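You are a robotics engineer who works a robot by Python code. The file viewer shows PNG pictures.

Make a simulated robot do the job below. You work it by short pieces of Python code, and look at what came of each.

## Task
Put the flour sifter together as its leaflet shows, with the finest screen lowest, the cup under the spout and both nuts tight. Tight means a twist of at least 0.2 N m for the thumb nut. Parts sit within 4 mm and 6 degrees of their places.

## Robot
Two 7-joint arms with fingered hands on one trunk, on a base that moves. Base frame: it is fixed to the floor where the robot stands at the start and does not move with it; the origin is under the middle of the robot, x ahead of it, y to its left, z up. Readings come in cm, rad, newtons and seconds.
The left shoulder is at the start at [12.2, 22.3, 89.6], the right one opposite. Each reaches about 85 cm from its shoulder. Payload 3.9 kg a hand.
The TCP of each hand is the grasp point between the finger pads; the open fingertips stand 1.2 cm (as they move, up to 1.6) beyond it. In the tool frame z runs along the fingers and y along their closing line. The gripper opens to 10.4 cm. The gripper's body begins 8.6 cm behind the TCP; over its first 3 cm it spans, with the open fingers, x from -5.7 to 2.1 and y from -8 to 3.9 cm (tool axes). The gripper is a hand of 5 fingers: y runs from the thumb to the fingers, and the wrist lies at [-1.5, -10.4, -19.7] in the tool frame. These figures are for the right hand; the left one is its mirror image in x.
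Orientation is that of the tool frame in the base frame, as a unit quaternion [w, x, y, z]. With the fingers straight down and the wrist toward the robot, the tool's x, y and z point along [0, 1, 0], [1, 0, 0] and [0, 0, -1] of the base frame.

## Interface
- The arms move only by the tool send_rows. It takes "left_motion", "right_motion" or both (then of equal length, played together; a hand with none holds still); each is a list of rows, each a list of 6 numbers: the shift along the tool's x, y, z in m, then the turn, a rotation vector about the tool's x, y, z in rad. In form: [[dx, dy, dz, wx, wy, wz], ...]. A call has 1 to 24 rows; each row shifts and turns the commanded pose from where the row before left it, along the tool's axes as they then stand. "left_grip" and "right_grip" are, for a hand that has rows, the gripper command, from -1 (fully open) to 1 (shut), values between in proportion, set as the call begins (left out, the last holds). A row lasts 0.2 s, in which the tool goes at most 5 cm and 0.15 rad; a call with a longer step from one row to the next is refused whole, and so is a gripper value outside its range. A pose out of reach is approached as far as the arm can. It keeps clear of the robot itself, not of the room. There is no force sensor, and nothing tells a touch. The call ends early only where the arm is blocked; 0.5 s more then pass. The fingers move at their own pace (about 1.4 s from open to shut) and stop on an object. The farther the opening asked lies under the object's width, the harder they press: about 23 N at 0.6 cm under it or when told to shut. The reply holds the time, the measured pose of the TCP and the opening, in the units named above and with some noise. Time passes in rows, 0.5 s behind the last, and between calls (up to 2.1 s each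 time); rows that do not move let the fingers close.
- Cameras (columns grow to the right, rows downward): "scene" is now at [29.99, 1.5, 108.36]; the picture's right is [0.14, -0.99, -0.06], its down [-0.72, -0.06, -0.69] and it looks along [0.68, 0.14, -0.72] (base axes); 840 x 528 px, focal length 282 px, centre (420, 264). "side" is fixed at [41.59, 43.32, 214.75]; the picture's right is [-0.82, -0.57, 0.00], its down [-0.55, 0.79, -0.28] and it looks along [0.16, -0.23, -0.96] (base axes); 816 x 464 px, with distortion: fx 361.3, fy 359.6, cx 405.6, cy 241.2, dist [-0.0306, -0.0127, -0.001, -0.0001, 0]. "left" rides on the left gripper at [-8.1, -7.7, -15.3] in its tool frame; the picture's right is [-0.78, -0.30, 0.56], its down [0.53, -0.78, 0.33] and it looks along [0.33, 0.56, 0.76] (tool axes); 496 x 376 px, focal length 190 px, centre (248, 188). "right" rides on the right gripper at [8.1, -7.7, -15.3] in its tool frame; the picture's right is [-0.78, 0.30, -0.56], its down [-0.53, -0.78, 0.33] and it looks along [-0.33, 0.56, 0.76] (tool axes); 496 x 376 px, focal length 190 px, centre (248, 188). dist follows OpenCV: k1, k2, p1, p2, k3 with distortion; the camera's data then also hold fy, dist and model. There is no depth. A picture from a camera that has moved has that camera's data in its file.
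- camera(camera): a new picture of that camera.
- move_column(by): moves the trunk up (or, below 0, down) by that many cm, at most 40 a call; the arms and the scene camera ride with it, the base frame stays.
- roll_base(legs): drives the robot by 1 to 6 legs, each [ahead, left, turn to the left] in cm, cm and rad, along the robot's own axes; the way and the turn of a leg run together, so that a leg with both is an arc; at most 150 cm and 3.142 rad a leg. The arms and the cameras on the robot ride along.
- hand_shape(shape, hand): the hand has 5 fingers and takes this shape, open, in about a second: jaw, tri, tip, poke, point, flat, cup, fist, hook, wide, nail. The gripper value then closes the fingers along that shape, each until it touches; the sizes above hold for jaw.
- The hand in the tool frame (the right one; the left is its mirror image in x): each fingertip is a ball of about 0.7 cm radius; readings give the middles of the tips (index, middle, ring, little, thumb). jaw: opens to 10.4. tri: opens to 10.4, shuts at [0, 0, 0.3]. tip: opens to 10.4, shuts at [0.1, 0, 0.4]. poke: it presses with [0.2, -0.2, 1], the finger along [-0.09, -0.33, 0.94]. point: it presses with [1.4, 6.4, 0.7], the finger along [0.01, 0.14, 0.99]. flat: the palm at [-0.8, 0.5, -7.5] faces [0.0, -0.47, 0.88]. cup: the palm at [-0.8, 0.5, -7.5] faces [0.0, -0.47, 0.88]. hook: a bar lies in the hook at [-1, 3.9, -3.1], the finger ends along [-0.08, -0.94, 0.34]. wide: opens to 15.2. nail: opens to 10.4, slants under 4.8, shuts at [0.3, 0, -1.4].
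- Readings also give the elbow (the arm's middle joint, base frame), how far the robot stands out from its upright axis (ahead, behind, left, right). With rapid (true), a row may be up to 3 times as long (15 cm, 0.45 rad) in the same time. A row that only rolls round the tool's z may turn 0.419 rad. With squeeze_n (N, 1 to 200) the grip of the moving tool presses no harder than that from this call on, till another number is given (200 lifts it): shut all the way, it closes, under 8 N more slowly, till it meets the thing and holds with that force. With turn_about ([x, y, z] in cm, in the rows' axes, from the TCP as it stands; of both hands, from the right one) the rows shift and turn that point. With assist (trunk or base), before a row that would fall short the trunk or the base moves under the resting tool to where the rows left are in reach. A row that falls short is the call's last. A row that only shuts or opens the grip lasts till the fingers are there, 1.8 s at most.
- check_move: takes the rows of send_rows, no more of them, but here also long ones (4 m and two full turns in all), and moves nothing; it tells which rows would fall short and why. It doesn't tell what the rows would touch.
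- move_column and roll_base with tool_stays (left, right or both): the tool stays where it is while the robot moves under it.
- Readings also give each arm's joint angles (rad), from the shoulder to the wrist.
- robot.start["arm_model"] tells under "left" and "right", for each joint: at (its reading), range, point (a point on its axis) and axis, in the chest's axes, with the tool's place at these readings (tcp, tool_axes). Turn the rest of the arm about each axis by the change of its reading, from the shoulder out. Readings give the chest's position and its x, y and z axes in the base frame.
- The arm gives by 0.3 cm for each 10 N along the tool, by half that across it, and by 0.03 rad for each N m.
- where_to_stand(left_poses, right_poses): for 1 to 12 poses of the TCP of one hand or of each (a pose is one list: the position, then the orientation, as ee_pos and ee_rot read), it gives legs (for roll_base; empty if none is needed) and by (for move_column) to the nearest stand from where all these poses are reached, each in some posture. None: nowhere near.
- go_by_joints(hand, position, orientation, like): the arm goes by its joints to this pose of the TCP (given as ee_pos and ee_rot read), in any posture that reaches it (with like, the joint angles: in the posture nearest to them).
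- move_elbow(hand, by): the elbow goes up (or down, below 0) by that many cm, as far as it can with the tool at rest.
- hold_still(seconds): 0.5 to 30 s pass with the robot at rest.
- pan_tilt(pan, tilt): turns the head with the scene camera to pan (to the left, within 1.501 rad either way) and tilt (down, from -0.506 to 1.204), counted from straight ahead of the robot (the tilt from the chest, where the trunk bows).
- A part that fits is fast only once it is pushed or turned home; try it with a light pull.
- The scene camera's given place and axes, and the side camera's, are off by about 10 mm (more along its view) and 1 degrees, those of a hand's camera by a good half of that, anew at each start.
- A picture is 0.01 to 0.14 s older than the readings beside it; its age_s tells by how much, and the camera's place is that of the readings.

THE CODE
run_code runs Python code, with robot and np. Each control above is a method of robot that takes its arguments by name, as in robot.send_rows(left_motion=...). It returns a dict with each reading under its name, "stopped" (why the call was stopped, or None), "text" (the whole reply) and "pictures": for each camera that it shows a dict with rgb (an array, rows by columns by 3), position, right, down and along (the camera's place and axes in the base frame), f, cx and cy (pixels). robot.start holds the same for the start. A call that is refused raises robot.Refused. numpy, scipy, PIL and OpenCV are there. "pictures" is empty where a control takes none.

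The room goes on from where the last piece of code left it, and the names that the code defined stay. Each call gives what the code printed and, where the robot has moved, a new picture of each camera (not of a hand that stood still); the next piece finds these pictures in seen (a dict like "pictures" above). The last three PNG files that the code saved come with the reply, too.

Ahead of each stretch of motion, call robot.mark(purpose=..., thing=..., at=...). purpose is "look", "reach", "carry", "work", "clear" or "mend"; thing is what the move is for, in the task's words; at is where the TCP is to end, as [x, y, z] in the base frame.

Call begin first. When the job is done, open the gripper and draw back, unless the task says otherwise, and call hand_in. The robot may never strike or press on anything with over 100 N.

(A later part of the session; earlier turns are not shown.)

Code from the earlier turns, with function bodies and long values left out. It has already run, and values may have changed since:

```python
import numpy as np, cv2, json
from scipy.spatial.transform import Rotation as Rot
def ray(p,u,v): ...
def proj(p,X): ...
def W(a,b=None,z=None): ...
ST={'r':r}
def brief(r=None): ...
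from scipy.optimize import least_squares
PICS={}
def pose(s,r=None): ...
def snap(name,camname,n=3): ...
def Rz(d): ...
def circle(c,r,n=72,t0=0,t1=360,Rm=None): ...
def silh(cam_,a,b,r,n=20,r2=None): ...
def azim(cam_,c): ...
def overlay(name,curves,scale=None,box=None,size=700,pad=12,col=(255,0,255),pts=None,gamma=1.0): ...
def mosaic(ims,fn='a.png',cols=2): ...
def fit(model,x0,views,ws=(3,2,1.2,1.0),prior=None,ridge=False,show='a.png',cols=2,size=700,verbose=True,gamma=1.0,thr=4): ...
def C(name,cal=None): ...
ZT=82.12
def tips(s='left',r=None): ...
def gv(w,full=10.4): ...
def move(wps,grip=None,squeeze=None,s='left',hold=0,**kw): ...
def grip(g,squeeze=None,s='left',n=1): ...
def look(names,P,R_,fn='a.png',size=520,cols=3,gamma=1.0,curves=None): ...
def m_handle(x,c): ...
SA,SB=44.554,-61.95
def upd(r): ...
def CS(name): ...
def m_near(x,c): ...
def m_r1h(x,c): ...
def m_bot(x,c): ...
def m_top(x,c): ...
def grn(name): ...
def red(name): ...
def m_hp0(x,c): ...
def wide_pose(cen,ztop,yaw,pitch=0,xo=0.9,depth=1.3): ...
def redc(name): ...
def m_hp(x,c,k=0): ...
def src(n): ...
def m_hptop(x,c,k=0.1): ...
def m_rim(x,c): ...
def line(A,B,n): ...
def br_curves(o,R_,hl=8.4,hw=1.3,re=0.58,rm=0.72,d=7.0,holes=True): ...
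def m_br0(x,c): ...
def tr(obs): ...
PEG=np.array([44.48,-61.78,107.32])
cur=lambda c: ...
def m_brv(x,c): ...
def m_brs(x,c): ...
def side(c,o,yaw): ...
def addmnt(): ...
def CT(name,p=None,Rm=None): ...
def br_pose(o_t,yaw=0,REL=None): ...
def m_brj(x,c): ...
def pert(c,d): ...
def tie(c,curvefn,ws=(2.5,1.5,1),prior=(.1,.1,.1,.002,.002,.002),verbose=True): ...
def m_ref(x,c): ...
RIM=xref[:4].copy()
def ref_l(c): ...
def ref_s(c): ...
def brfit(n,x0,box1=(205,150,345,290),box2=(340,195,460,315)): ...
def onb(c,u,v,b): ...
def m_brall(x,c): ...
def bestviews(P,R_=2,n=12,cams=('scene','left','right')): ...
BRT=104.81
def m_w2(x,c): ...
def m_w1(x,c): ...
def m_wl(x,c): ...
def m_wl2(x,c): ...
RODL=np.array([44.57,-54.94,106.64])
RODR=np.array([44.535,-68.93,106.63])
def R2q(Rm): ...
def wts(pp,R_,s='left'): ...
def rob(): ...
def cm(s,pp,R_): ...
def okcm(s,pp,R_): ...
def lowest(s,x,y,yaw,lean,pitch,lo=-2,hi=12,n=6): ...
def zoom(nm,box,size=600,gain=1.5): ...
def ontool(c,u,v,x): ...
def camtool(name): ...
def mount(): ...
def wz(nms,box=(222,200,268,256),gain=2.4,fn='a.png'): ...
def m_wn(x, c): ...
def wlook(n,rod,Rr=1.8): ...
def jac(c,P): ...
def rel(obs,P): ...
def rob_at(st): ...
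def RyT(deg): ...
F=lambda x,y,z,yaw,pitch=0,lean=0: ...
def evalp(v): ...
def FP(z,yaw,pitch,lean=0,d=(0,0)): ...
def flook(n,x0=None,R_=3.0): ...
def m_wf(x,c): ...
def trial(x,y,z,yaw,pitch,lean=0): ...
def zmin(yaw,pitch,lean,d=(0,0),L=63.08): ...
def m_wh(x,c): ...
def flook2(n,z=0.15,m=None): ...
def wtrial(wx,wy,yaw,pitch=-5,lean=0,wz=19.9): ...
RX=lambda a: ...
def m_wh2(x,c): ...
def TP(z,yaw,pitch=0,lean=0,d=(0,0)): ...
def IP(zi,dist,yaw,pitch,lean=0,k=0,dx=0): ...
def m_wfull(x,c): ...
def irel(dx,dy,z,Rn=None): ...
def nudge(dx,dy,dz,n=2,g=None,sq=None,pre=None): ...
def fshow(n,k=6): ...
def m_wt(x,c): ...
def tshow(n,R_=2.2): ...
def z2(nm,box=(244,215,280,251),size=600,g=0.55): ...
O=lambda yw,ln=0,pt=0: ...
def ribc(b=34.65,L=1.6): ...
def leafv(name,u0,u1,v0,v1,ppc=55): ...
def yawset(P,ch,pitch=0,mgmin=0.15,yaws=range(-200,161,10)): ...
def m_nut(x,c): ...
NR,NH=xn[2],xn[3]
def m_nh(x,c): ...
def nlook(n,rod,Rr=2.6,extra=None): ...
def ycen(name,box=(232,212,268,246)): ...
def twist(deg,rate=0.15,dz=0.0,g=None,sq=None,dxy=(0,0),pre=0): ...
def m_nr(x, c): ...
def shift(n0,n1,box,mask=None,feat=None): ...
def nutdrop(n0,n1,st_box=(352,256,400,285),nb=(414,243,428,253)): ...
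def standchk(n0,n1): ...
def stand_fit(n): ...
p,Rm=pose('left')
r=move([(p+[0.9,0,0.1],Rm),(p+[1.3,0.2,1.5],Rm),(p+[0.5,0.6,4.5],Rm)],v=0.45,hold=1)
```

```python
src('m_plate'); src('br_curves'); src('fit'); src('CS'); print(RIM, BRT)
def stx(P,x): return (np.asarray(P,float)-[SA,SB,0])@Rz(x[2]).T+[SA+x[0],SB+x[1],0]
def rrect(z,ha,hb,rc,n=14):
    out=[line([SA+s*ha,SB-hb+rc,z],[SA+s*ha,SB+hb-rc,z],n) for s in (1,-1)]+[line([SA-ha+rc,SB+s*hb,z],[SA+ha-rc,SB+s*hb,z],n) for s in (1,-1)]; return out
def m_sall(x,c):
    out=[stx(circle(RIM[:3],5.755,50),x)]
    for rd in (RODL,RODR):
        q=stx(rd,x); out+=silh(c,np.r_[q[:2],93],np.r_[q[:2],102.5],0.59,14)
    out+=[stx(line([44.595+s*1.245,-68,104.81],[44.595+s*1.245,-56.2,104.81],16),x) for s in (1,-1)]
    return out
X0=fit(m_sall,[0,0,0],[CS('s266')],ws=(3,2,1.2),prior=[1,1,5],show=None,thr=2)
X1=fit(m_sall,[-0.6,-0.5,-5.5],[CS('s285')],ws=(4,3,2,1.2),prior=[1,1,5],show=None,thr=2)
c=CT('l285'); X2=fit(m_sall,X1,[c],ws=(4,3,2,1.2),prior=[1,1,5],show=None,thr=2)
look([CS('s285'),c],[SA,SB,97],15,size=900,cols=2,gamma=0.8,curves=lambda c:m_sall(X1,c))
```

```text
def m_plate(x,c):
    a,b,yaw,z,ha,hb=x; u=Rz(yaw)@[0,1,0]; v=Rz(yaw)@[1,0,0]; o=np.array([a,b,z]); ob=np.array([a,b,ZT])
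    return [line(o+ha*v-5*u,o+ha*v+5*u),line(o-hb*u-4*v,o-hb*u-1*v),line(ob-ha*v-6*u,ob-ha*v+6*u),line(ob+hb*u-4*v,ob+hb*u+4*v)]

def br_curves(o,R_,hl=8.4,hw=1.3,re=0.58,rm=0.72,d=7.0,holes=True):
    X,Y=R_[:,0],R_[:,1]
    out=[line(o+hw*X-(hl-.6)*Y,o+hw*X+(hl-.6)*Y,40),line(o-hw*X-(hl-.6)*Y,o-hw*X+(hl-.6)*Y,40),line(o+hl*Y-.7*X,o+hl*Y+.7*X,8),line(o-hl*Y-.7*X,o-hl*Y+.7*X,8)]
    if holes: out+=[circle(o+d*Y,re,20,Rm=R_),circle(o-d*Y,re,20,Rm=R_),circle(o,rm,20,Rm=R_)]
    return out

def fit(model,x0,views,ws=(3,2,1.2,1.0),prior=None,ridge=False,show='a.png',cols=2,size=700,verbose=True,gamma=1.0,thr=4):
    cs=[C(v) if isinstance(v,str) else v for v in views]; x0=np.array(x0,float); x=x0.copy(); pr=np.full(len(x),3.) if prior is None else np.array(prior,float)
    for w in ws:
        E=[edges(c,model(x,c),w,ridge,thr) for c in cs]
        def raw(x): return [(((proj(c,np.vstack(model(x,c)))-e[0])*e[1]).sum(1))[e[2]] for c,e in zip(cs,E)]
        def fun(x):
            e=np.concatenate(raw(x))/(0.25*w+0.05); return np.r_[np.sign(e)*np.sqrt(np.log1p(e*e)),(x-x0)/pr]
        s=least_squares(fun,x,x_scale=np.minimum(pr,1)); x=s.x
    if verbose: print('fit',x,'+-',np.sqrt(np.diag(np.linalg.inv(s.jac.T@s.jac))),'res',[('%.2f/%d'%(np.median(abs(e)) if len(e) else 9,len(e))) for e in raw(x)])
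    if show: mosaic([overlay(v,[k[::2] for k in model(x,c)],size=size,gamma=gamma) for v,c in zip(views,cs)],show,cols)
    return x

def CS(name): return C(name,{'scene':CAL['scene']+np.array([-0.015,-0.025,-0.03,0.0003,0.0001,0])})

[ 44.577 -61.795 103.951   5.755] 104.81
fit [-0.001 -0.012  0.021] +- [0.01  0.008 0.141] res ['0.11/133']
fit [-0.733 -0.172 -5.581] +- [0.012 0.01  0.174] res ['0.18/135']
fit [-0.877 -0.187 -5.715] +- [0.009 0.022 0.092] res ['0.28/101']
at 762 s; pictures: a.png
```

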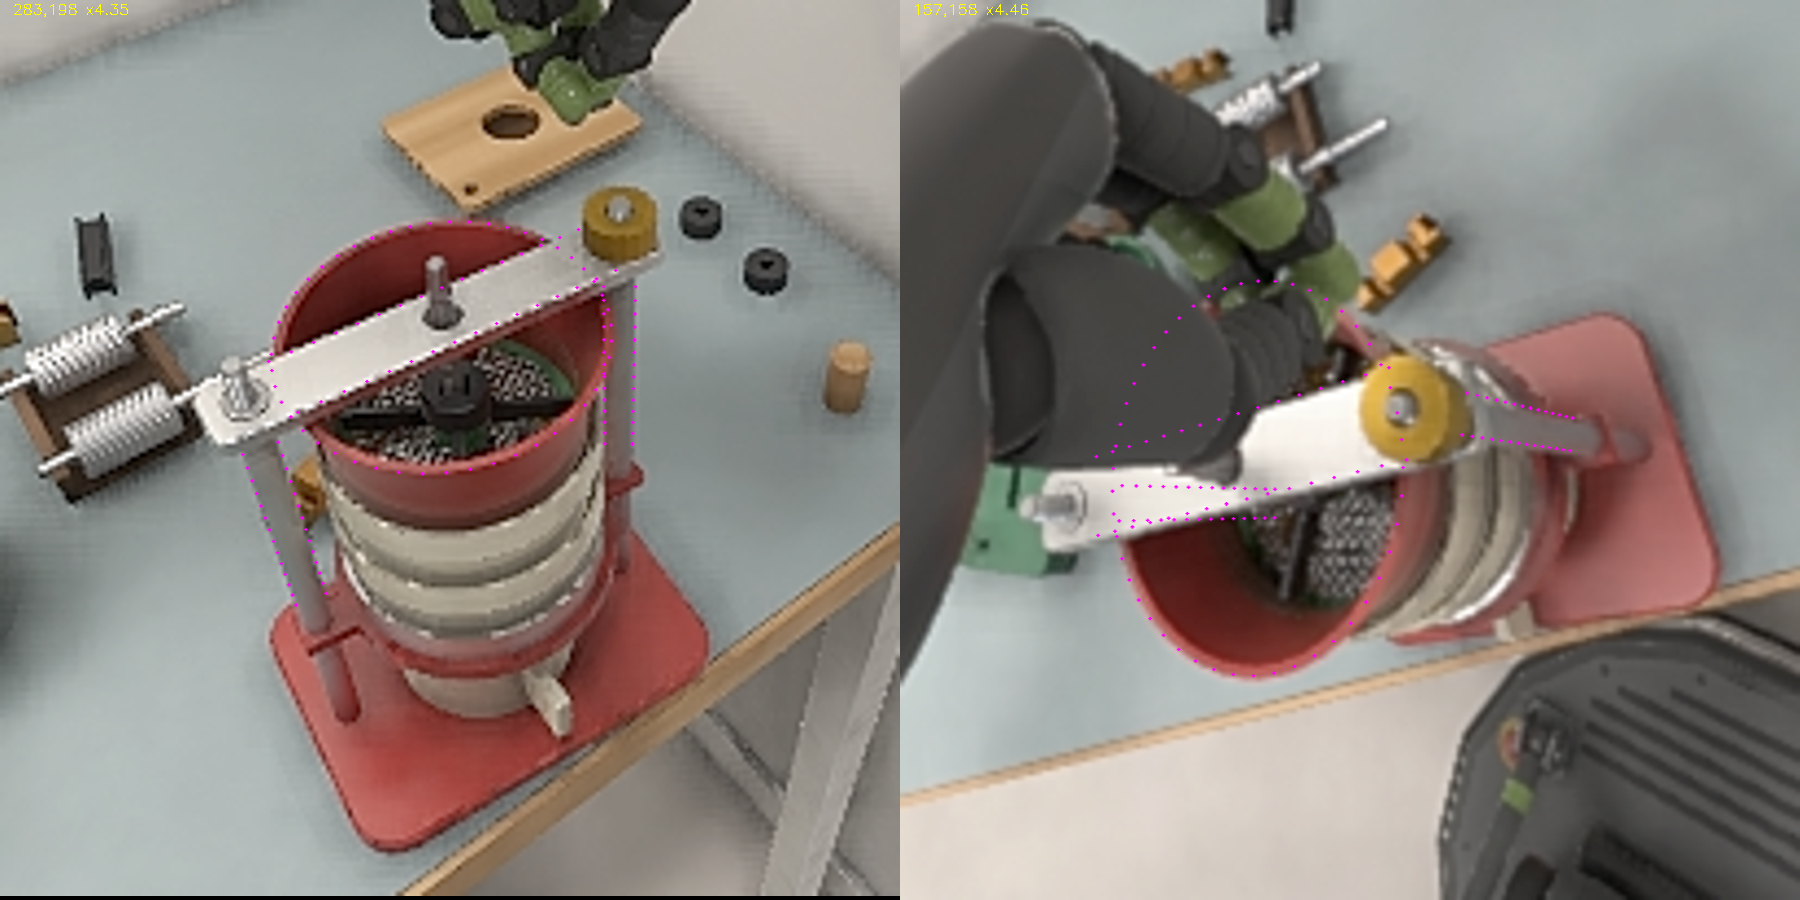

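```python
def camrot(n0,n1,show=False):
    """rotation (tool axes) and shift of the hand camera between two pictures, from tracked background corners"""
    c0=C(n0); g0=cv2.cvtColor(PICS[n0]['rgb'],cv2.COLOR_RGB2GRAY); g1=cv2.cvtColor(PICS[n1]['rgb'],cv2.COLOR_RGB2GRAY)
    m=np.full(g0.shape,255,np.uint8); cv2.fillPoly(m,[np.array([[0,235],[100,235],[185,150],[215,155],[275,200],[275,270],[200,290],[140,376],[0,376]])],0)
    P0=cv2.goodFeaturesToTrack(g0,400,0.01,5,mask=m); P1,st,_=cv2.calcOpticalFlowPyrLK(g0,g1,P0,None,winSize=(13,13),maxLevel=2); Pb,_,_=cv2.calcOpticalFlowPyrLK(g1,g0,P1,None,winSize=(13,13),maxLevel=2)
    ok=(st[:,0]==1)&(np.linalg.norm(Pb-P0,axis=2)[:,0]<0.1); P0=P0[ok,0]+0.5; P1=P1[ok,0]+0.5
    X=[];U=[];kind=[]
    for u,v in zip(P0,P1):
        d=ray(c0,u); d=d[1] if isinstance(d,tuple) else d; d=d/np.linalg.norm(d); t=(ZT+1-c0['position'][2])/d[2] if d[2]<0 else 1e9; x=c0['position']+t*d
        if 39<x[0]<102 and -95<x[1]<61:
            if np.hypot(x[0]-44,x[1]+55)<22: continue
            X.append(x);U.append(v);kind.append(0)
        elif x[1]>75 or d[2]>=0: X.append(c0['position']+min(t*3,330)*d);U.append(v);kind.append(1)
    X=np.array(X);U=np.array(U); Rc=np.array([c0['right'],c0['down'],c0['along']]).T
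    def f(x):
        q=dict(c0); R_=Rot.from_rotvec(x[:3]).as_matrix()@Rc; q['right'],q['down'],q['along']=R_.T; q['position']=c0['position']+x[3:]; return np.r_[(proj(q,X)-U).ravel(),x[3:]*0.3]
    s=least_squares(f,np.zeros(6),loss='cauchy',f_scale=0.2); sd=np.sqrt(np.diag(np.linalg.inv(s.jac.T@s.jac)))*0.15
    print(n0,n1,'n',np.bincount(kind),'rot mrad (a,b,z)',(s.x[:3]*1000).round(1),'+-',(sd[:3]*1000).round(1),'shift',s.x[3:].round(2),'med res',np.median(abs(s.fun)).round(2)); return s.x
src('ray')
camrot('l280','l282'); camrot('l277','l278'); camrot('l278','l279'); camrot('l279','l281'); camrot('l273','l274'); camrot('l275','l277')
```

```text
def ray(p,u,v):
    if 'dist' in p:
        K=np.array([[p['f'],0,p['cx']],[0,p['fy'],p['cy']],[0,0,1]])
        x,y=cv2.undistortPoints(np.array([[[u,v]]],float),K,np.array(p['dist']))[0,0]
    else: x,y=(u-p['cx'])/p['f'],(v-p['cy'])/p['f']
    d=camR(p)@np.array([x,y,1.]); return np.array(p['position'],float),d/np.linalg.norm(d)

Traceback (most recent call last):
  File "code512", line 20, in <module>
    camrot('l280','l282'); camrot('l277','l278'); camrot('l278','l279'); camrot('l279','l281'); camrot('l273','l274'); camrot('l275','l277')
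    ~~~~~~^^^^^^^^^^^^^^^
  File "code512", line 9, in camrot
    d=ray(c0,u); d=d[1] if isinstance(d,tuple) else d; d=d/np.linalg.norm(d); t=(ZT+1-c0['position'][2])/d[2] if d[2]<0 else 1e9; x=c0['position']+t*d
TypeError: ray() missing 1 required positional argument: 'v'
at 762 s; pictures: none, as the robot has not moved
```

```python
def camrot(n0,n1):
    c0=C(n0); g0=cv2.cvtColor(PICS[n0]['rgb'],cv2.COLOR_RGB2GRAY); g1=cv2.cvtColor(PICS[n1]['rgb'],cv2.COLOR_RGB2GRAY)
    m=np.full(g0.shape,255,np.uint8); cv2.fillPoly(m,[np.array([[0,235],[100,235],[185,150],[215,155],[275,200],[275,270],[200,290],[140,376],[0,376]])],0)
    P0=cv2.goodFeaturesToTrack(g0,500,0.005,5,mask=m); P1,st,_=cv2.calcOpticalFlowPyrLK(g0,g1,P0,None,winSize=(13,13),maxLevel=2); Pb,_,_=cv2.calcOpticalFlowPyrLK(g1,g0,P1,None,winSize=(13,13),maxLevel=2)
    ok=(st[:,0]==1)&(np.linalg.norm(Pb-P0,axis=2)[:,0]<0.1); P0=P0[ok,0]+0.5; P1=P1[ok,0]+0.5
    X=[];U=[];kind=[]
    for u,v in zip(P0,P1):
        d=ray(c0,*u)[1]; t=(ZT+1-c0['position'][2])/d[2] if d[2]<0 else 1e9; x=c0['position']+t*d
        if 39<x[0]<102 and -95<x[1]<61:
            if np.hypot(x[0]-44,x[1]+60)<13: continue
            X.append(x);U.append(v);kind.append(0)
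        elif x[1]>75: X.append(c0['position']+min(t*3,330)*d);U.append(v);kind.append(1)
    X=np.array(X);U=np.array(U); Rc=np.array([c0['right'],c0['down'],c0['along']]).T
    def f(x):
        q=dict(c0); R_=Rot.from_rotvec(x[:3]).as_matrix()@Rc; q['right'],q['down'],q['along']=R_.T; q['position']=c0['position']+x[3:]; return np.r_[(proj(q,X)-U).ravel(),x[3:]*0.3]
    s=least_squares(f,np.zeros(6),loss='cauchy',f_scale=0.2); sd=np.sqrt(np.diag(np.linalg.inv(s.jac.T@s.jac)))*0.15
    c1=C(n1); R1=np.array([c1['right'],c1['down'],c1['along']]).T
    print(n0,n1,'n',np.bincount(kind),'rot mrad (a,b,z)',(s.x[:3]*1000).round(1),'+-',(sd[:3]*1000).round(1),'shift',s.x[3:].round(2),'res',np.median(abs(s.fun)).round(2),'| readings',(Rot.from_matrix(R1@Rc.T).as_rotvec()*1000).round(1),(c1['position']-c0['position']).round(2)); return s.x
camrot('l280','l282'); camrot('l277','l278'); camrot('l278','l279'); camrot('l279','l281'); camrot('l273','l274'); camrot('l275','l277');
```

```text
l280 l282 n [193 111] rot mrad (a,b,z) [-4.6 -2.9  5.3] +- [0.1 0.3 0.1] shift [ 0.24 -0.09 -0.23] res 0.11 | readings [-2.1 -4.2  4. ] [ 0.21 -0.1  -0.22]
l277 l278 n [53] rot mrad (a,b,z) [ 6.2  1.8 -1.2] +- [2.1 1.2 0.5] shift [ 0.11 -0.22 -0.03] res 0.05 | readings [ 3.1  0.2 -2. ] [ 0.06 -0.26 -0.08]
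l278 l279 n [42] rot mrad (a,b,z) [-2.8  5.   3.4] +- [2.1 1.5 0.6] shift [0.03 0.05 0.08] res 0.1 | readings [-2.8  4.5  3.5] [0.04 0.13 0.11]
l279 l281 n [39] rot mrad (a,b,z) [ 7.1 -7.3  3.3] +- [3.1 1.8 0.8] shift [-0.14 -0.39 -0.16] res 0.08 | readings [ 2.8 -6.4  1.5] [-0.27 -0.05 -0.06]
l273 l274 n [206 128] rot mrad (a,b,z) [-0.6 -1.1 -0.1] +- [0.1 0.2 0.1] shift [-0.03  0.02 -0.05] res 0.06 | readings [-0.3 -0.6  0. ] [ 0.    0.01 -0.05]
l275 l277 n [37] rot mrad (a,b,z) [-5.9  3.7 -5. ] +- [2.4 1.6 0.7] shift [ 0.17  0.49 -0.02] res 0.06 | readings [-0.3  2.2 -2.7] [ 0.09  0.26 -0.16]
at 762 s; pictures: none, as the robot has not moved
```

```python
XS=np.array([-0.78,-0.18,-5.63]); RODL0,RODR0,PEG0,RIM0=RODL.copy(),RODR.copy(),np.array(PEG,float).copy(),np.array(RIM,float).copy()
def setstand(x):
    global RODL,RODR,PEG,XS
    XS=np.array(x,float); RODL,RODR,PEG=stx(RODL0,x),stx(RODR0,x),stx(PEG0,x)
setstand(XS); print(RODL,RODR,PEG)
def m_nz(x,c):
    o=np.array(x[:3]); az=azim(c,o); return [circle(o,NR,40),circle(o-[0,0,NH],NR,14,az-70,az+70)]
cs=CS('s285'); c=CT('l285')
xa=fit(m_nz,np.r_[RODR[:2],106.25],[cs,c],ws=(3,2,1.2),prior=[.3,.3,.3],show=None,thr=2)
def cupc(x): 
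    return [stx(k,x) for k in m_handle([0,87.0,84.3,6.55,0.3],None)[:0]]+[stx(circle([44.53,-61.76,83.35],3.6,30,120,240),x),stx(line([44.53-4.3,-61.76,87.3],[44.53-6.5,-61.76,87.3],8),x)]
ims=[]
for n,x in (('s269',[0,0,0]),('s285',X1)):
    cc=CS(n); P=stx([41,-61.8,85],x); u=proj(cc,P); ims.append(overlay(cc,cupc(x)+[stx(k,x) for k in rrect(83.3,6.5,8.8,1.5)],box=(u[0]-32,u[1]-32,u[0]+32,u[1]+32),size=700,gamma=0.8))
mosaic(ims,'a.png',2)
look([cs,c],xa[:3]-[0,0,.6],2.5,'b.png',size=700,cols=2,gamma=0.8,curves=lambda c:m_nz(xa,c))
```

```text
[ 44.478 -55.155 106.64 ] [ 43.07  -69.074 106.63 ] [ 43.717 -61.954 107.32 ]
fit [ 42.997 -69.042 106.313] +- [0.011 0.009 0.015] res ['0.24/54', '0.24/54']
at 762 s; pictures: a.png, b.png
```

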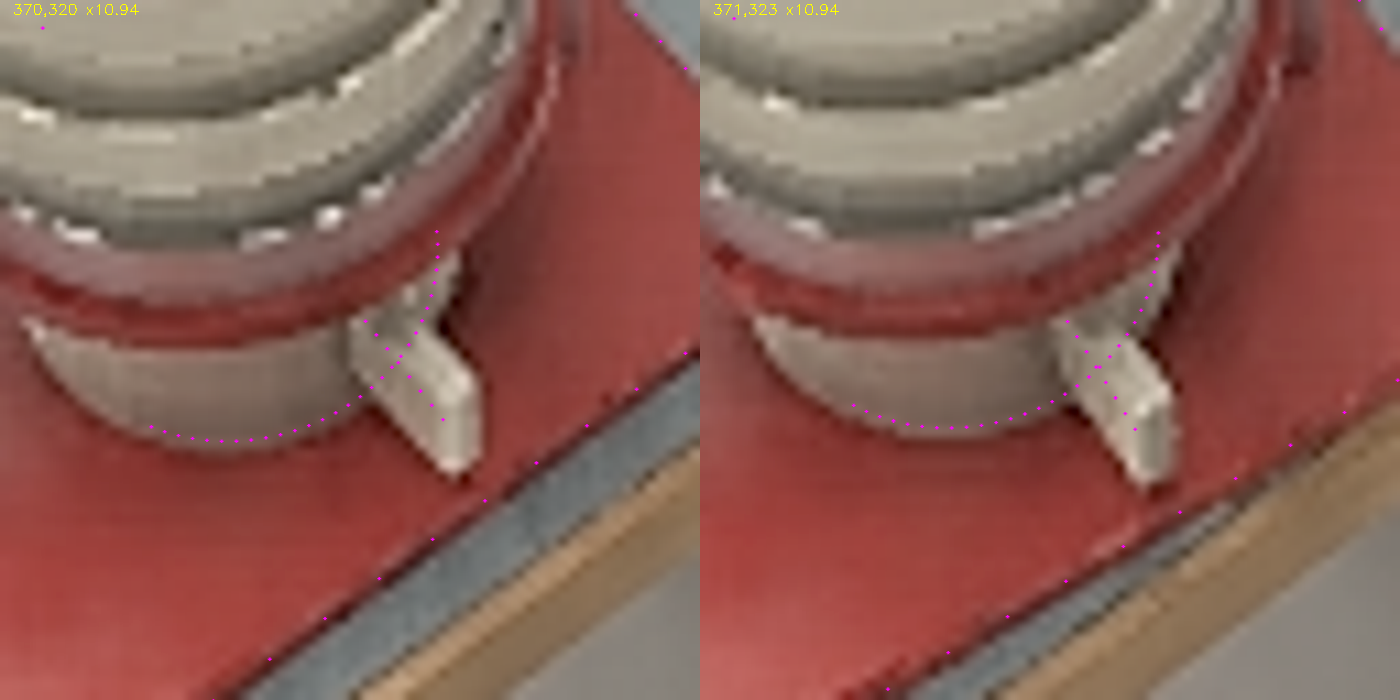

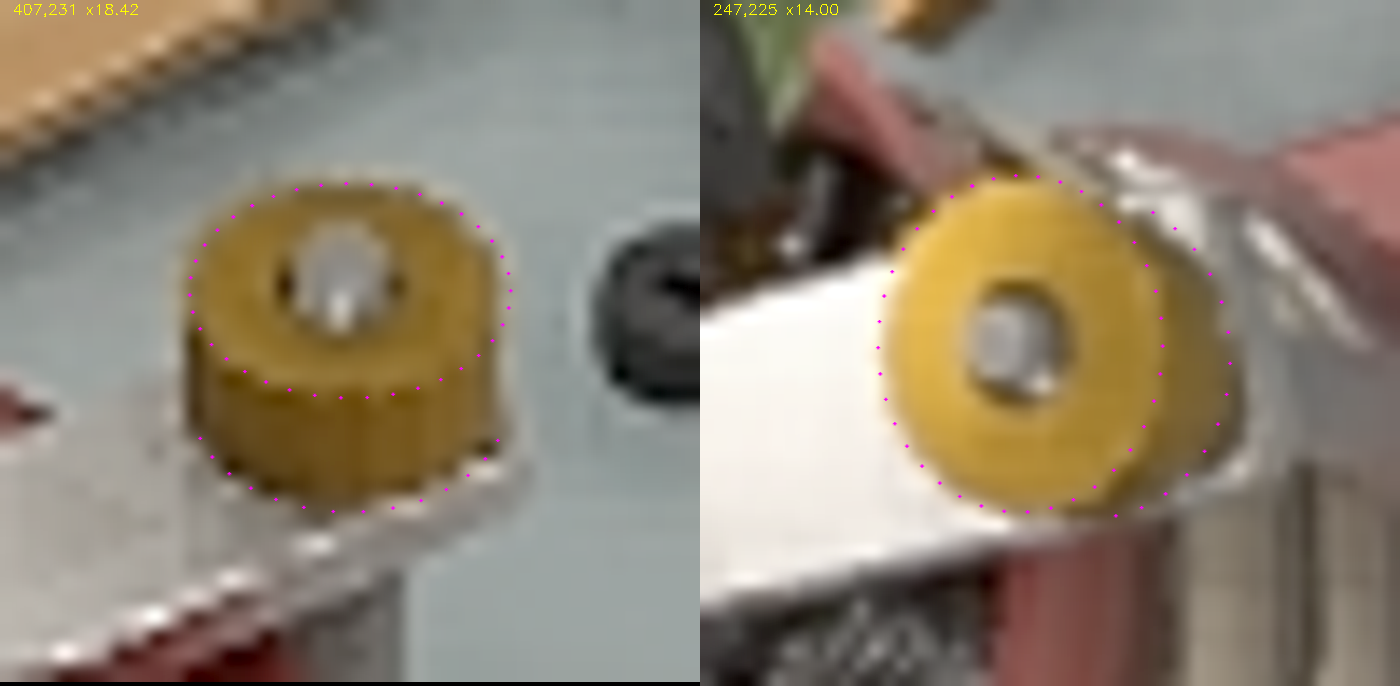

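```python
NR_=np.array([43.03,-69.05,0.0])
robot.mark(purpose='work',thing='thumb nut',at=W(NR_[0],NR_[1],106.05).tolist())
p,Rm=pose('left')
r=twist(-200,0.27,dz=-1.8,g=gv(3.6),sq=12,dxy=(NR_[0]-p[0],NR_[1]-p[1]))
p,Rm=pose('left'); r=twist(10,0.03,dz=106.08-p[2],dxy=(NR_[0]-p[0],NR_[1]-p[1]))
def nfit(n,show=True):
    snap('l%d'%n,'left',10); snap('s%d'%n,'scene',6); c=CT('l%d'%n); p,Rm=pose('left'); c['tool']=(p,Rm)
    x=fit(lambda x,c:m_nh(np.r_[x[:2],ZN,0,0],c),NR_[:2],[c],ws=(3,2,1.2),prior=[.5,.5],show=None,thr=1.5,verbose=False); o=np.r_[x,ZN]
    print('nut top in tool',(Rm.T@(o-p)).round(2),'world',x.round(2))
    if show: look([c],o-[0,0,.5],2.8,size=700,cols=1,gamma=0.75,curves=lambda c:m_nh(np.r_[o,0,0],c)+[tips()[[0,1,4]]])
    return o
ZN=106.15; o=nfit(286)
```

```text
yaw 5.5 -> 94.1 tcp [ 44.11 -69.12 109.31] tilt [0.1 0.1] w 3.59 [[-1.0, 2.51, 0.42], [0.77, 2.47, 0.41], [0.04, -2.74, 0.33]] q [ 2.3  -0.31 -2.43  0.91 -0.44  2.02 -0.1 ] t 763.5
yaw 94.1 -> 84.2 tcp [ 43.03 -69.33 106.05] tilt [0.2 0.2] w 3.59 [[-1.0, 2.51, 0.42], [0.77, 2.47, 0.41], [0.04, -2.74, 0.33]] q [ 2.21 -0.25 -2.21  1.04 -0.7   1.96 -0.07] t 765.4
nut top in tool [-0.07  0.27 -0.1 ] world [ 43.13 -69.07]
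at 765 s; pictures: scene, left, side, a.png
```

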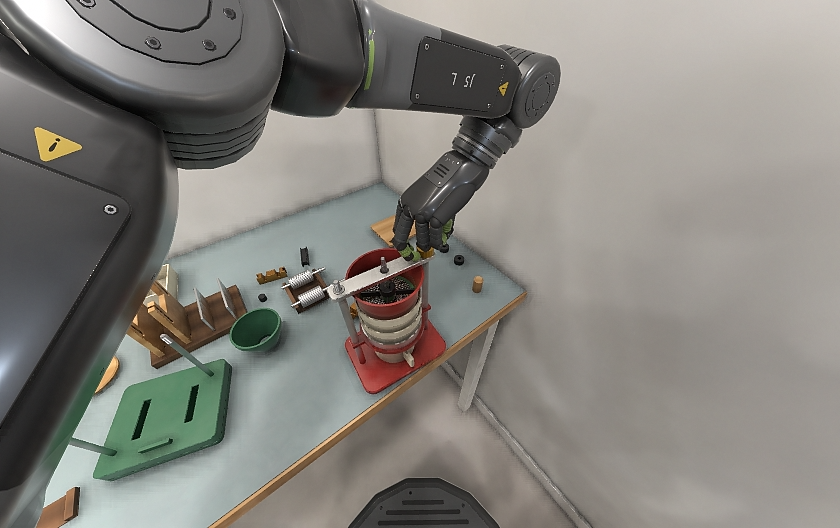

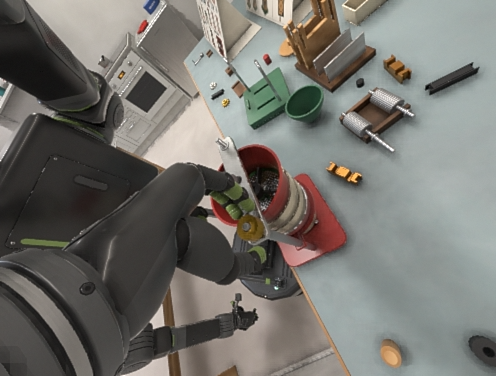

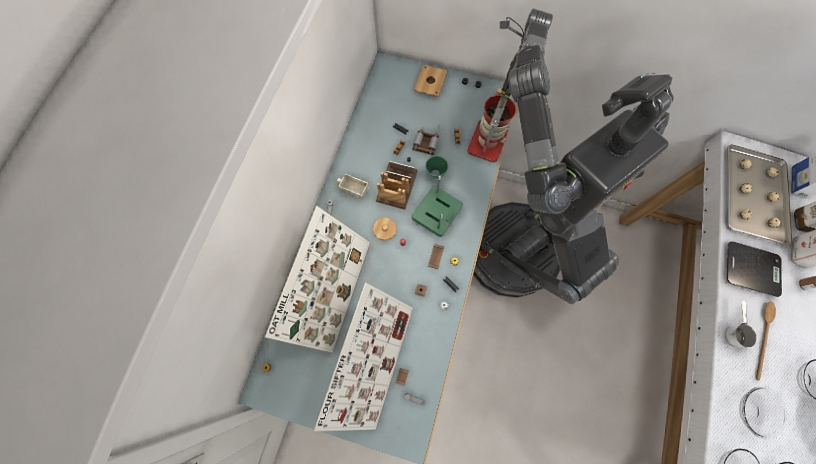

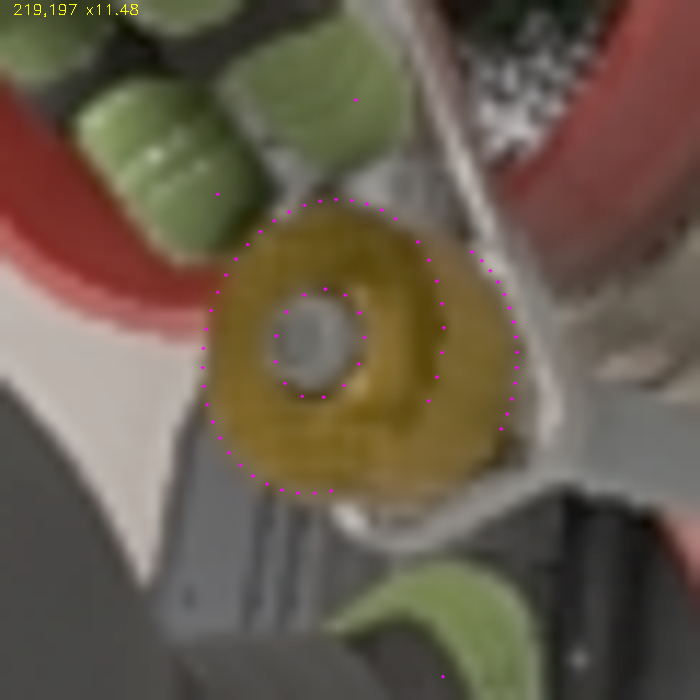

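```python
p,Rm=pose('left'); r=twist(2,0.02,dxy=(0.05,0.2))
snap('l287','left',10); snap('s287','scene',6); print(ST['r']['left_joint angles'])
r=grip(1,squeeze=12); r=upd(robot.hold_still(seconds=0.5)); o=nfit(288,False); print(r['left_fingertips'],r['left_joint angles']); camrot('l287','l288'); standchk('s287','s288')
def q7lag(n0,n1,cmd):
    x=camrot(n0,n1); p,Rm=pose('left'); ax=Rm@np.array([1.49,-10.44,-19.72])/22.36
    e=(Rot.from_rotvec(x[:3])*Rot.from_rotvec([0,0,np.radians(cmd)])).as_rotvec(); print('   lag mrad: vec',(e*1000).round(1),'along q7 %.1f'%(1000*e@ax)); return 1000*e@ax
r=twist(8,0.05); o=nfit(289); q7lag('l288','l289',8); standchk('s287','s289')
```

```text
yaw 84.2 -> 82.3 tcp [ 42.93 -68.99 106.04] tilt [0.4 0.3] w 3.59 [[-1.0, 2.51, 0.42], [0.77, 2.47, 0.41], [0.04, -2.74, 0.33]] q [ 2.17 -0.21 -2.11  1.07 -0.79  1.99 -0.04] t 766.5
[2.173, -0.206, -2.114, 1.072, -0.794, 1.993, -0.038]
width 2.07 [[-0.87, 1.63, 0.39], [0.96, 1.63, 0.31], [2.49, -0.75, -5.67], [3.55, -0.88, -6.35], [0.03, -1.94, 0.29]]
nut top in tool [-0.1  -0.02 -0.13] world [ 43.06 -69.  ]
[[-0.87, 1.63, 0.39], [0.96, 1.63, 0.31], [2.44, -0.69, -6.14], [3.64, -0.78, -6.7], [0.03, -1.94, 0.29]] [2.173, -0.206, -2.114, 1.072, -0.792, 1.993, -0.037]
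l287 l288 n [217  97] rot mrad (a,b,z) [-0.1 -0.4  0.5] +- [0.1 0.2 0.1] shift [ 0.02  0.03 -0.02] res 0.06 | readings [ 0.  -0.1  0.5] [ 0.05  0.02 -0.02]
bg [0.04 0.01] [0.09 0.03] base [0.11 0.04] [0.08 0.04]
yaw 82.3 -> 74.2 tcp [ 42.97 -68.9  105.99] tilt [0.  0.1] w 2.03 [[-0.87, 1.63, 0.39], [0.87, 1.6, 0.3], [-0.12, -1.78, 0.34]] q [ 2.15 -0.18 -2.03  1.13 -0.92  2.01 -0.11] t 769.3
nut top in tool [-0.08  0.01 -0.16] world [ 43.05 -68.91]
l288 l289 n [56 28] rot mrad (a,b,z) [  -6.    28.7 -140.4] +- [0.5 0.7 0.3] shift [-0.39 -0.8   0.34] res 0.41 | readings [  -0.4    4.1 -141.2] [-1.3  -0.96 -0.03]
   lag mrad: vec [-4.  29.  -0.8] along q7 -12.5
bg [-0.82 -0.41] [ 0.12 -0.68] base [-0.15 -0.54] [-0.01 -0.68]
at 769 s; pictures: scene, left, side, a.png
```

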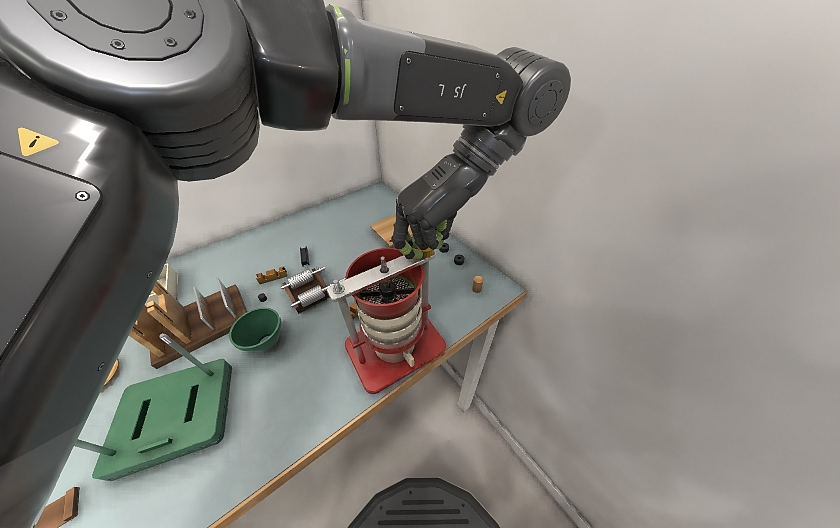

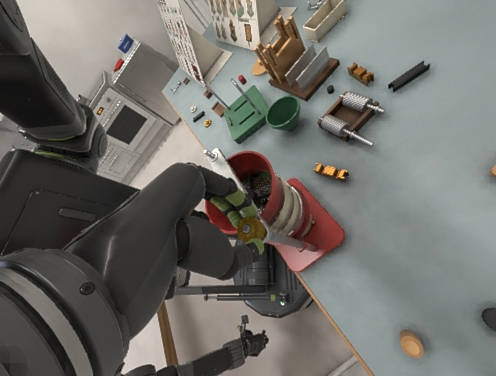

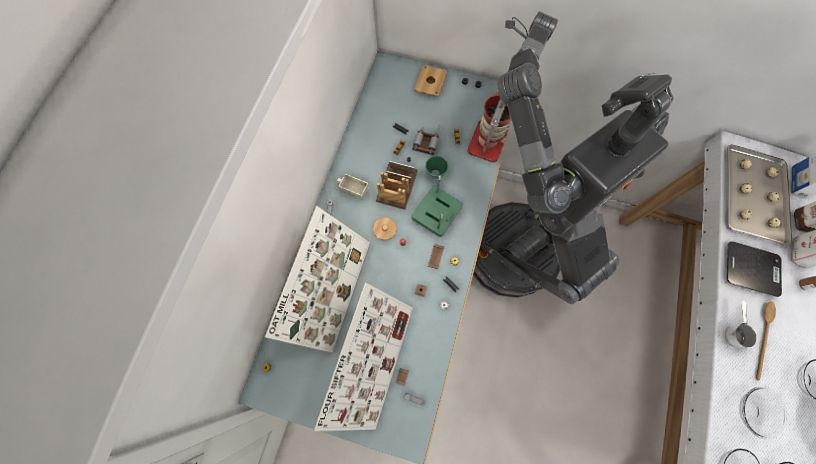

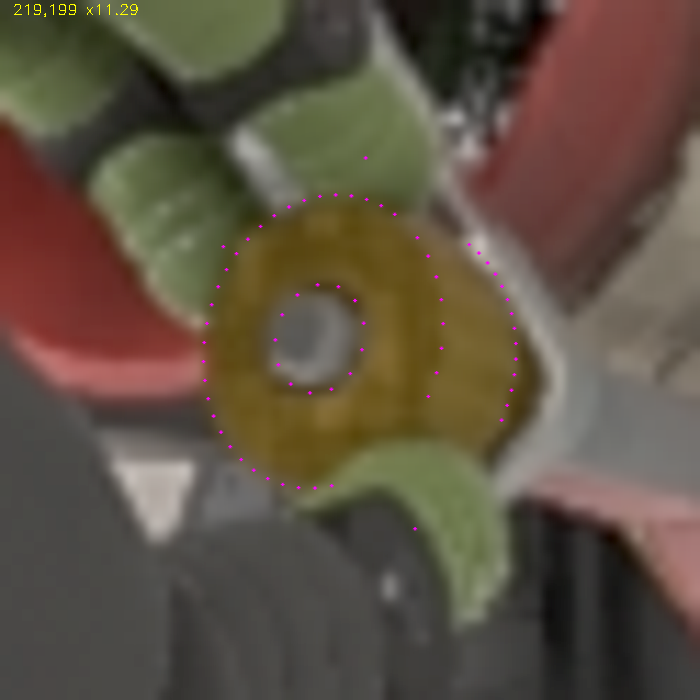

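```python
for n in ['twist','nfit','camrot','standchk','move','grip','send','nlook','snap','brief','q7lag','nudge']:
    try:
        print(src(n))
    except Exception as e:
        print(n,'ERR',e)
brief()
```

```text
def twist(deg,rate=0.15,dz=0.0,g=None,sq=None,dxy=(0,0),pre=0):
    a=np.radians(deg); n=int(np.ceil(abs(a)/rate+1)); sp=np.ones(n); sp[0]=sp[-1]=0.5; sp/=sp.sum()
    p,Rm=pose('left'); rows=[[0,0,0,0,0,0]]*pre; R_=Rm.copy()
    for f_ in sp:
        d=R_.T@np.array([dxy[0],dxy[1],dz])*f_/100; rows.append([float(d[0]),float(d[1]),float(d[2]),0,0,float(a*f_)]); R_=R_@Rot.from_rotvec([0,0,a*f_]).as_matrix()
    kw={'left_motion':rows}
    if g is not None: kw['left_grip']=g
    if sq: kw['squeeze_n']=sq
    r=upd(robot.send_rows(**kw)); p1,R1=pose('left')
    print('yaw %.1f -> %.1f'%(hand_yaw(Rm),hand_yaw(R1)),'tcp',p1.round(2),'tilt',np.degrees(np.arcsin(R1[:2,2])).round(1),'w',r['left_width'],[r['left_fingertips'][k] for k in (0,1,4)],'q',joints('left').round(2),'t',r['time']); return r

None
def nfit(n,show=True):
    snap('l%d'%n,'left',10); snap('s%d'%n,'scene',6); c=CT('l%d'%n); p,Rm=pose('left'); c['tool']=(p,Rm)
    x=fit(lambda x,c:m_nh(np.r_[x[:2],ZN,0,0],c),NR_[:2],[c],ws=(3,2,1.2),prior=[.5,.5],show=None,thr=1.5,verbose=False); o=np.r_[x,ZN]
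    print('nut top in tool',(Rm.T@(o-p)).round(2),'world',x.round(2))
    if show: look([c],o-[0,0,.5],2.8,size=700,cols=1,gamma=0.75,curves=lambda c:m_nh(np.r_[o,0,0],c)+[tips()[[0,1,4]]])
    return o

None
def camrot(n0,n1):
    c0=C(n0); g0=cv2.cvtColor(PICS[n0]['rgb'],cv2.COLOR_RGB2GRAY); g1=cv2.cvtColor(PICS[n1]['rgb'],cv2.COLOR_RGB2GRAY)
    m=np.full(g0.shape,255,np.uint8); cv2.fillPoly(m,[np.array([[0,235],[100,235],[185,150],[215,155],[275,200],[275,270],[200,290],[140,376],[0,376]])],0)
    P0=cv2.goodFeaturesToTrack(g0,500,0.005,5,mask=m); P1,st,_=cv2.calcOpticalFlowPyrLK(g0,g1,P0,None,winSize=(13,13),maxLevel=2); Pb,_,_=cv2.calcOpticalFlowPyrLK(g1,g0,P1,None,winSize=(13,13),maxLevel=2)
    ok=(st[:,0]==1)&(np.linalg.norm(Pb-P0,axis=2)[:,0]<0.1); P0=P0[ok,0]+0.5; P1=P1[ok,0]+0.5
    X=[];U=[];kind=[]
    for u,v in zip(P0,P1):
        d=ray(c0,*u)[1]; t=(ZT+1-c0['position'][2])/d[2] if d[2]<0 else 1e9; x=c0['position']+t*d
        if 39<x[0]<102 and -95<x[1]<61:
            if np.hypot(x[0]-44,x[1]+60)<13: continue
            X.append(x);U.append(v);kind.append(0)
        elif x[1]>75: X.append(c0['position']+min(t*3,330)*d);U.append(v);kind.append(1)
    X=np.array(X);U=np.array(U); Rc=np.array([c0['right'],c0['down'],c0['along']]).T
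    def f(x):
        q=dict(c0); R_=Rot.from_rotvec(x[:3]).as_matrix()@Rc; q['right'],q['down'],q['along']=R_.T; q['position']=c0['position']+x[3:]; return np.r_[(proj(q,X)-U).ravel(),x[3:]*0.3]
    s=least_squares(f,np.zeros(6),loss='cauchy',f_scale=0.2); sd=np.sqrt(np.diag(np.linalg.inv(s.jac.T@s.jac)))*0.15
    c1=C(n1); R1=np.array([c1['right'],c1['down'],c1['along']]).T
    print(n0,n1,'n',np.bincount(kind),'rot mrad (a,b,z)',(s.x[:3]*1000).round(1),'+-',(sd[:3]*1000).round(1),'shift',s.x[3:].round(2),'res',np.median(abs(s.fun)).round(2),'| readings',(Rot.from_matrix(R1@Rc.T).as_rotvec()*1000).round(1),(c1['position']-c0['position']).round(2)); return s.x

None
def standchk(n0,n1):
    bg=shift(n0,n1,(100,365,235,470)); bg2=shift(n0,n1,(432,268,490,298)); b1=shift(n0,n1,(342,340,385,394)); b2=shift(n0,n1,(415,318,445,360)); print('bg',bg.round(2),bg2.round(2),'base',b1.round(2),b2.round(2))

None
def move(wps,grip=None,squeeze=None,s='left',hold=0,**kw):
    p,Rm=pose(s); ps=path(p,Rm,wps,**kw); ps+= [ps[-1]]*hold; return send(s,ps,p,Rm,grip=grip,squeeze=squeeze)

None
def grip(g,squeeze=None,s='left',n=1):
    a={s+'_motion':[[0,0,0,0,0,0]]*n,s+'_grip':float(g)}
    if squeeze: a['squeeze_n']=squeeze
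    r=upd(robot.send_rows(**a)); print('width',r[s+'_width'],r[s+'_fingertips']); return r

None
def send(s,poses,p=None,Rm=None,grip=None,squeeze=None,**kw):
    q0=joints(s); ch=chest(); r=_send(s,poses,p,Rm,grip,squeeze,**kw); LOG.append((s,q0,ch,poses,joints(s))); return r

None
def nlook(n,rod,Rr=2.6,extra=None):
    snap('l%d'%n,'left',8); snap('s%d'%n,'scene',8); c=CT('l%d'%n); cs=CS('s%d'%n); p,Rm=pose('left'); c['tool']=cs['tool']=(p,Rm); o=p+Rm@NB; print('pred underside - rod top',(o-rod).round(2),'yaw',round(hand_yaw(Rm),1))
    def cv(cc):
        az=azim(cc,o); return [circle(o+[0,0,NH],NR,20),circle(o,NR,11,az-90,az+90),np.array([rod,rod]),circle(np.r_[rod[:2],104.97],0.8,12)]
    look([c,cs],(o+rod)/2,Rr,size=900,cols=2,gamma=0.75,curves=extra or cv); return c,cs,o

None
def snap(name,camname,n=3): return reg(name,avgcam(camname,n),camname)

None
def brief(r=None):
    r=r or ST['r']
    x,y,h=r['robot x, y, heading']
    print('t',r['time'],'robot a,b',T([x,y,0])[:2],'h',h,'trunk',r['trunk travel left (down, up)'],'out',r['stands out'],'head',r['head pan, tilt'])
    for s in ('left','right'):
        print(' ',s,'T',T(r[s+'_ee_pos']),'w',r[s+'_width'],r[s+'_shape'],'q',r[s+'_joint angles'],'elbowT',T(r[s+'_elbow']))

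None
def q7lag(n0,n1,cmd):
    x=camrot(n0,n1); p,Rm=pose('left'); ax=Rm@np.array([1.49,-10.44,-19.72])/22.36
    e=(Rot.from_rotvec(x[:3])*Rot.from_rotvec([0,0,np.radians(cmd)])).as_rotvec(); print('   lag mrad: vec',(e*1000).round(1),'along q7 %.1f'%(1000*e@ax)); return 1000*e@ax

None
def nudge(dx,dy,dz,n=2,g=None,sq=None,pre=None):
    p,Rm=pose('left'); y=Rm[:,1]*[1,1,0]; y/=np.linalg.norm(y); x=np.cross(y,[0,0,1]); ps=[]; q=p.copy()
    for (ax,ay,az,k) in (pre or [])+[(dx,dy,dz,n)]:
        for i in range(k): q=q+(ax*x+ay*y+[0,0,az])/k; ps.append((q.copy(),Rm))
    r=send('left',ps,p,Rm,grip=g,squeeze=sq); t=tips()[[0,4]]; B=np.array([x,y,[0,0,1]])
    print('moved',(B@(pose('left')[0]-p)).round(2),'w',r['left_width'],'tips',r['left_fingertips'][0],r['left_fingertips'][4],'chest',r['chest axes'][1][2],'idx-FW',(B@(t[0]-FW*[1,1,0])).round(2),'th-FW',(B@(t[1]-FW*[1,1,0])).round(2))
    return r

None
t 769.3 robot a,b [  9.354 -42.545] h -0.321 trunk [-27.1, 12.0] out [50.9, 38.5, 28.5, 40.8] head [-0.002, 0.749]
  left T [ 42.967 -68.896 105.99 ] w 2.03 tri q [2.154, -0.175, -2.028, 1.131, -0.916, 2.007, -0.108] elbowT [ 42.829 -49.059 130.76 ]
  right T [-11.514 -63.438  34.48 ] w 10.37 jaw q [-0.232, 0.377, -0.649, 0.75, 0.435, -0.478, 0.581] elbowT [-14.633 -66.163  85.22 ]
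at 769 s; pictures: none, as the robot has not moved
```

```python
o=nfit(290); print(ST['r']['left_fingertips'], ST['r']['left_ee_pos'], ST['r']['left_ee_rot'])
from PIL import Image
Image.fromarray(PICS['s290']['rgb']).resize((1680,1056),Image.LANCZOS).save('s.png')
Image.fromarray(PICS['l290']['rgb']).resize((992,752),Image.LANCZOS).save('l.png')
print(ST['r']['text'])
```

```text
nut top in tool [-0.08  0.01 -0.16] world [ 43.05 -68.9 ]
[[-0.87, 1.63, 0.39], [0.87, 1.6, 0.3], [2.51, -0.44, -6.53], [3.71, -0.62, -6.97], [-0.12, -1.78, 0.34]] [62.51, -51.82, 105.99] [0.0, -0.023, 1.0, 0.001]
time: 769.3
left_ee_pos: [62.51, -51.82, 105.99]
left_ee_rot: [0.0, -0.023, 1.0, 0.001]
left_width: 2.03
left_shape: tri
left_fingertips: [[-0.87, 1.63, 0.39], [0.87, 1.6, 0.3], [2.51, -0.44, -6.53], [3.71, -0.62, -6.97], [-0.12, -1.78, 0.34]]
left_joint angles: [2.154, -0.175, -2.028, 1.131, -0.916, 2.007, -0.108]
left_elbow: [56.12, -33.04, 130.76]
right_ee_pos: [9.09, -63.83, 34.48]
right_ee_rot: [-0.325, 0.818, 0.425, -0.213]
right_width: 10.37
right_shape: jaw
right_fingertips: [[0.66, 5.83, 0.27], [-1.12, 5.83, 0.42], [-2.87, 5.83, -0.01], [-4.26, 5.78, -1.91], [-0.01, -5.88, 0.1]]
right_joint angles: [-0.232, 0.377, -0.649, 0.75, 0.435, -0.478, 0.581]
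right_elbow: [6.99, -67.4, 85.22]
left joints allow a turn about the tool's z of: [2.967, -3.316]
trunk travel left (down, up): [-27.1, 12.0]
robot x, y, heading: [22.3, -37.42, -0.321]
stands out: [50.9, 38.5, 28.5, 40.8]
chest position: [20.69, -36.91, 115.52]
chest axes: [[0.9471, -0.3164, -0.0542], [0.3169, 0.9484, 0.0017], [0.0509, -0.0188, 0.9985]]
head pan, tilt: [-0.002, 0.749]
at 769 s; pictures: a.png, s.png, l.png
```

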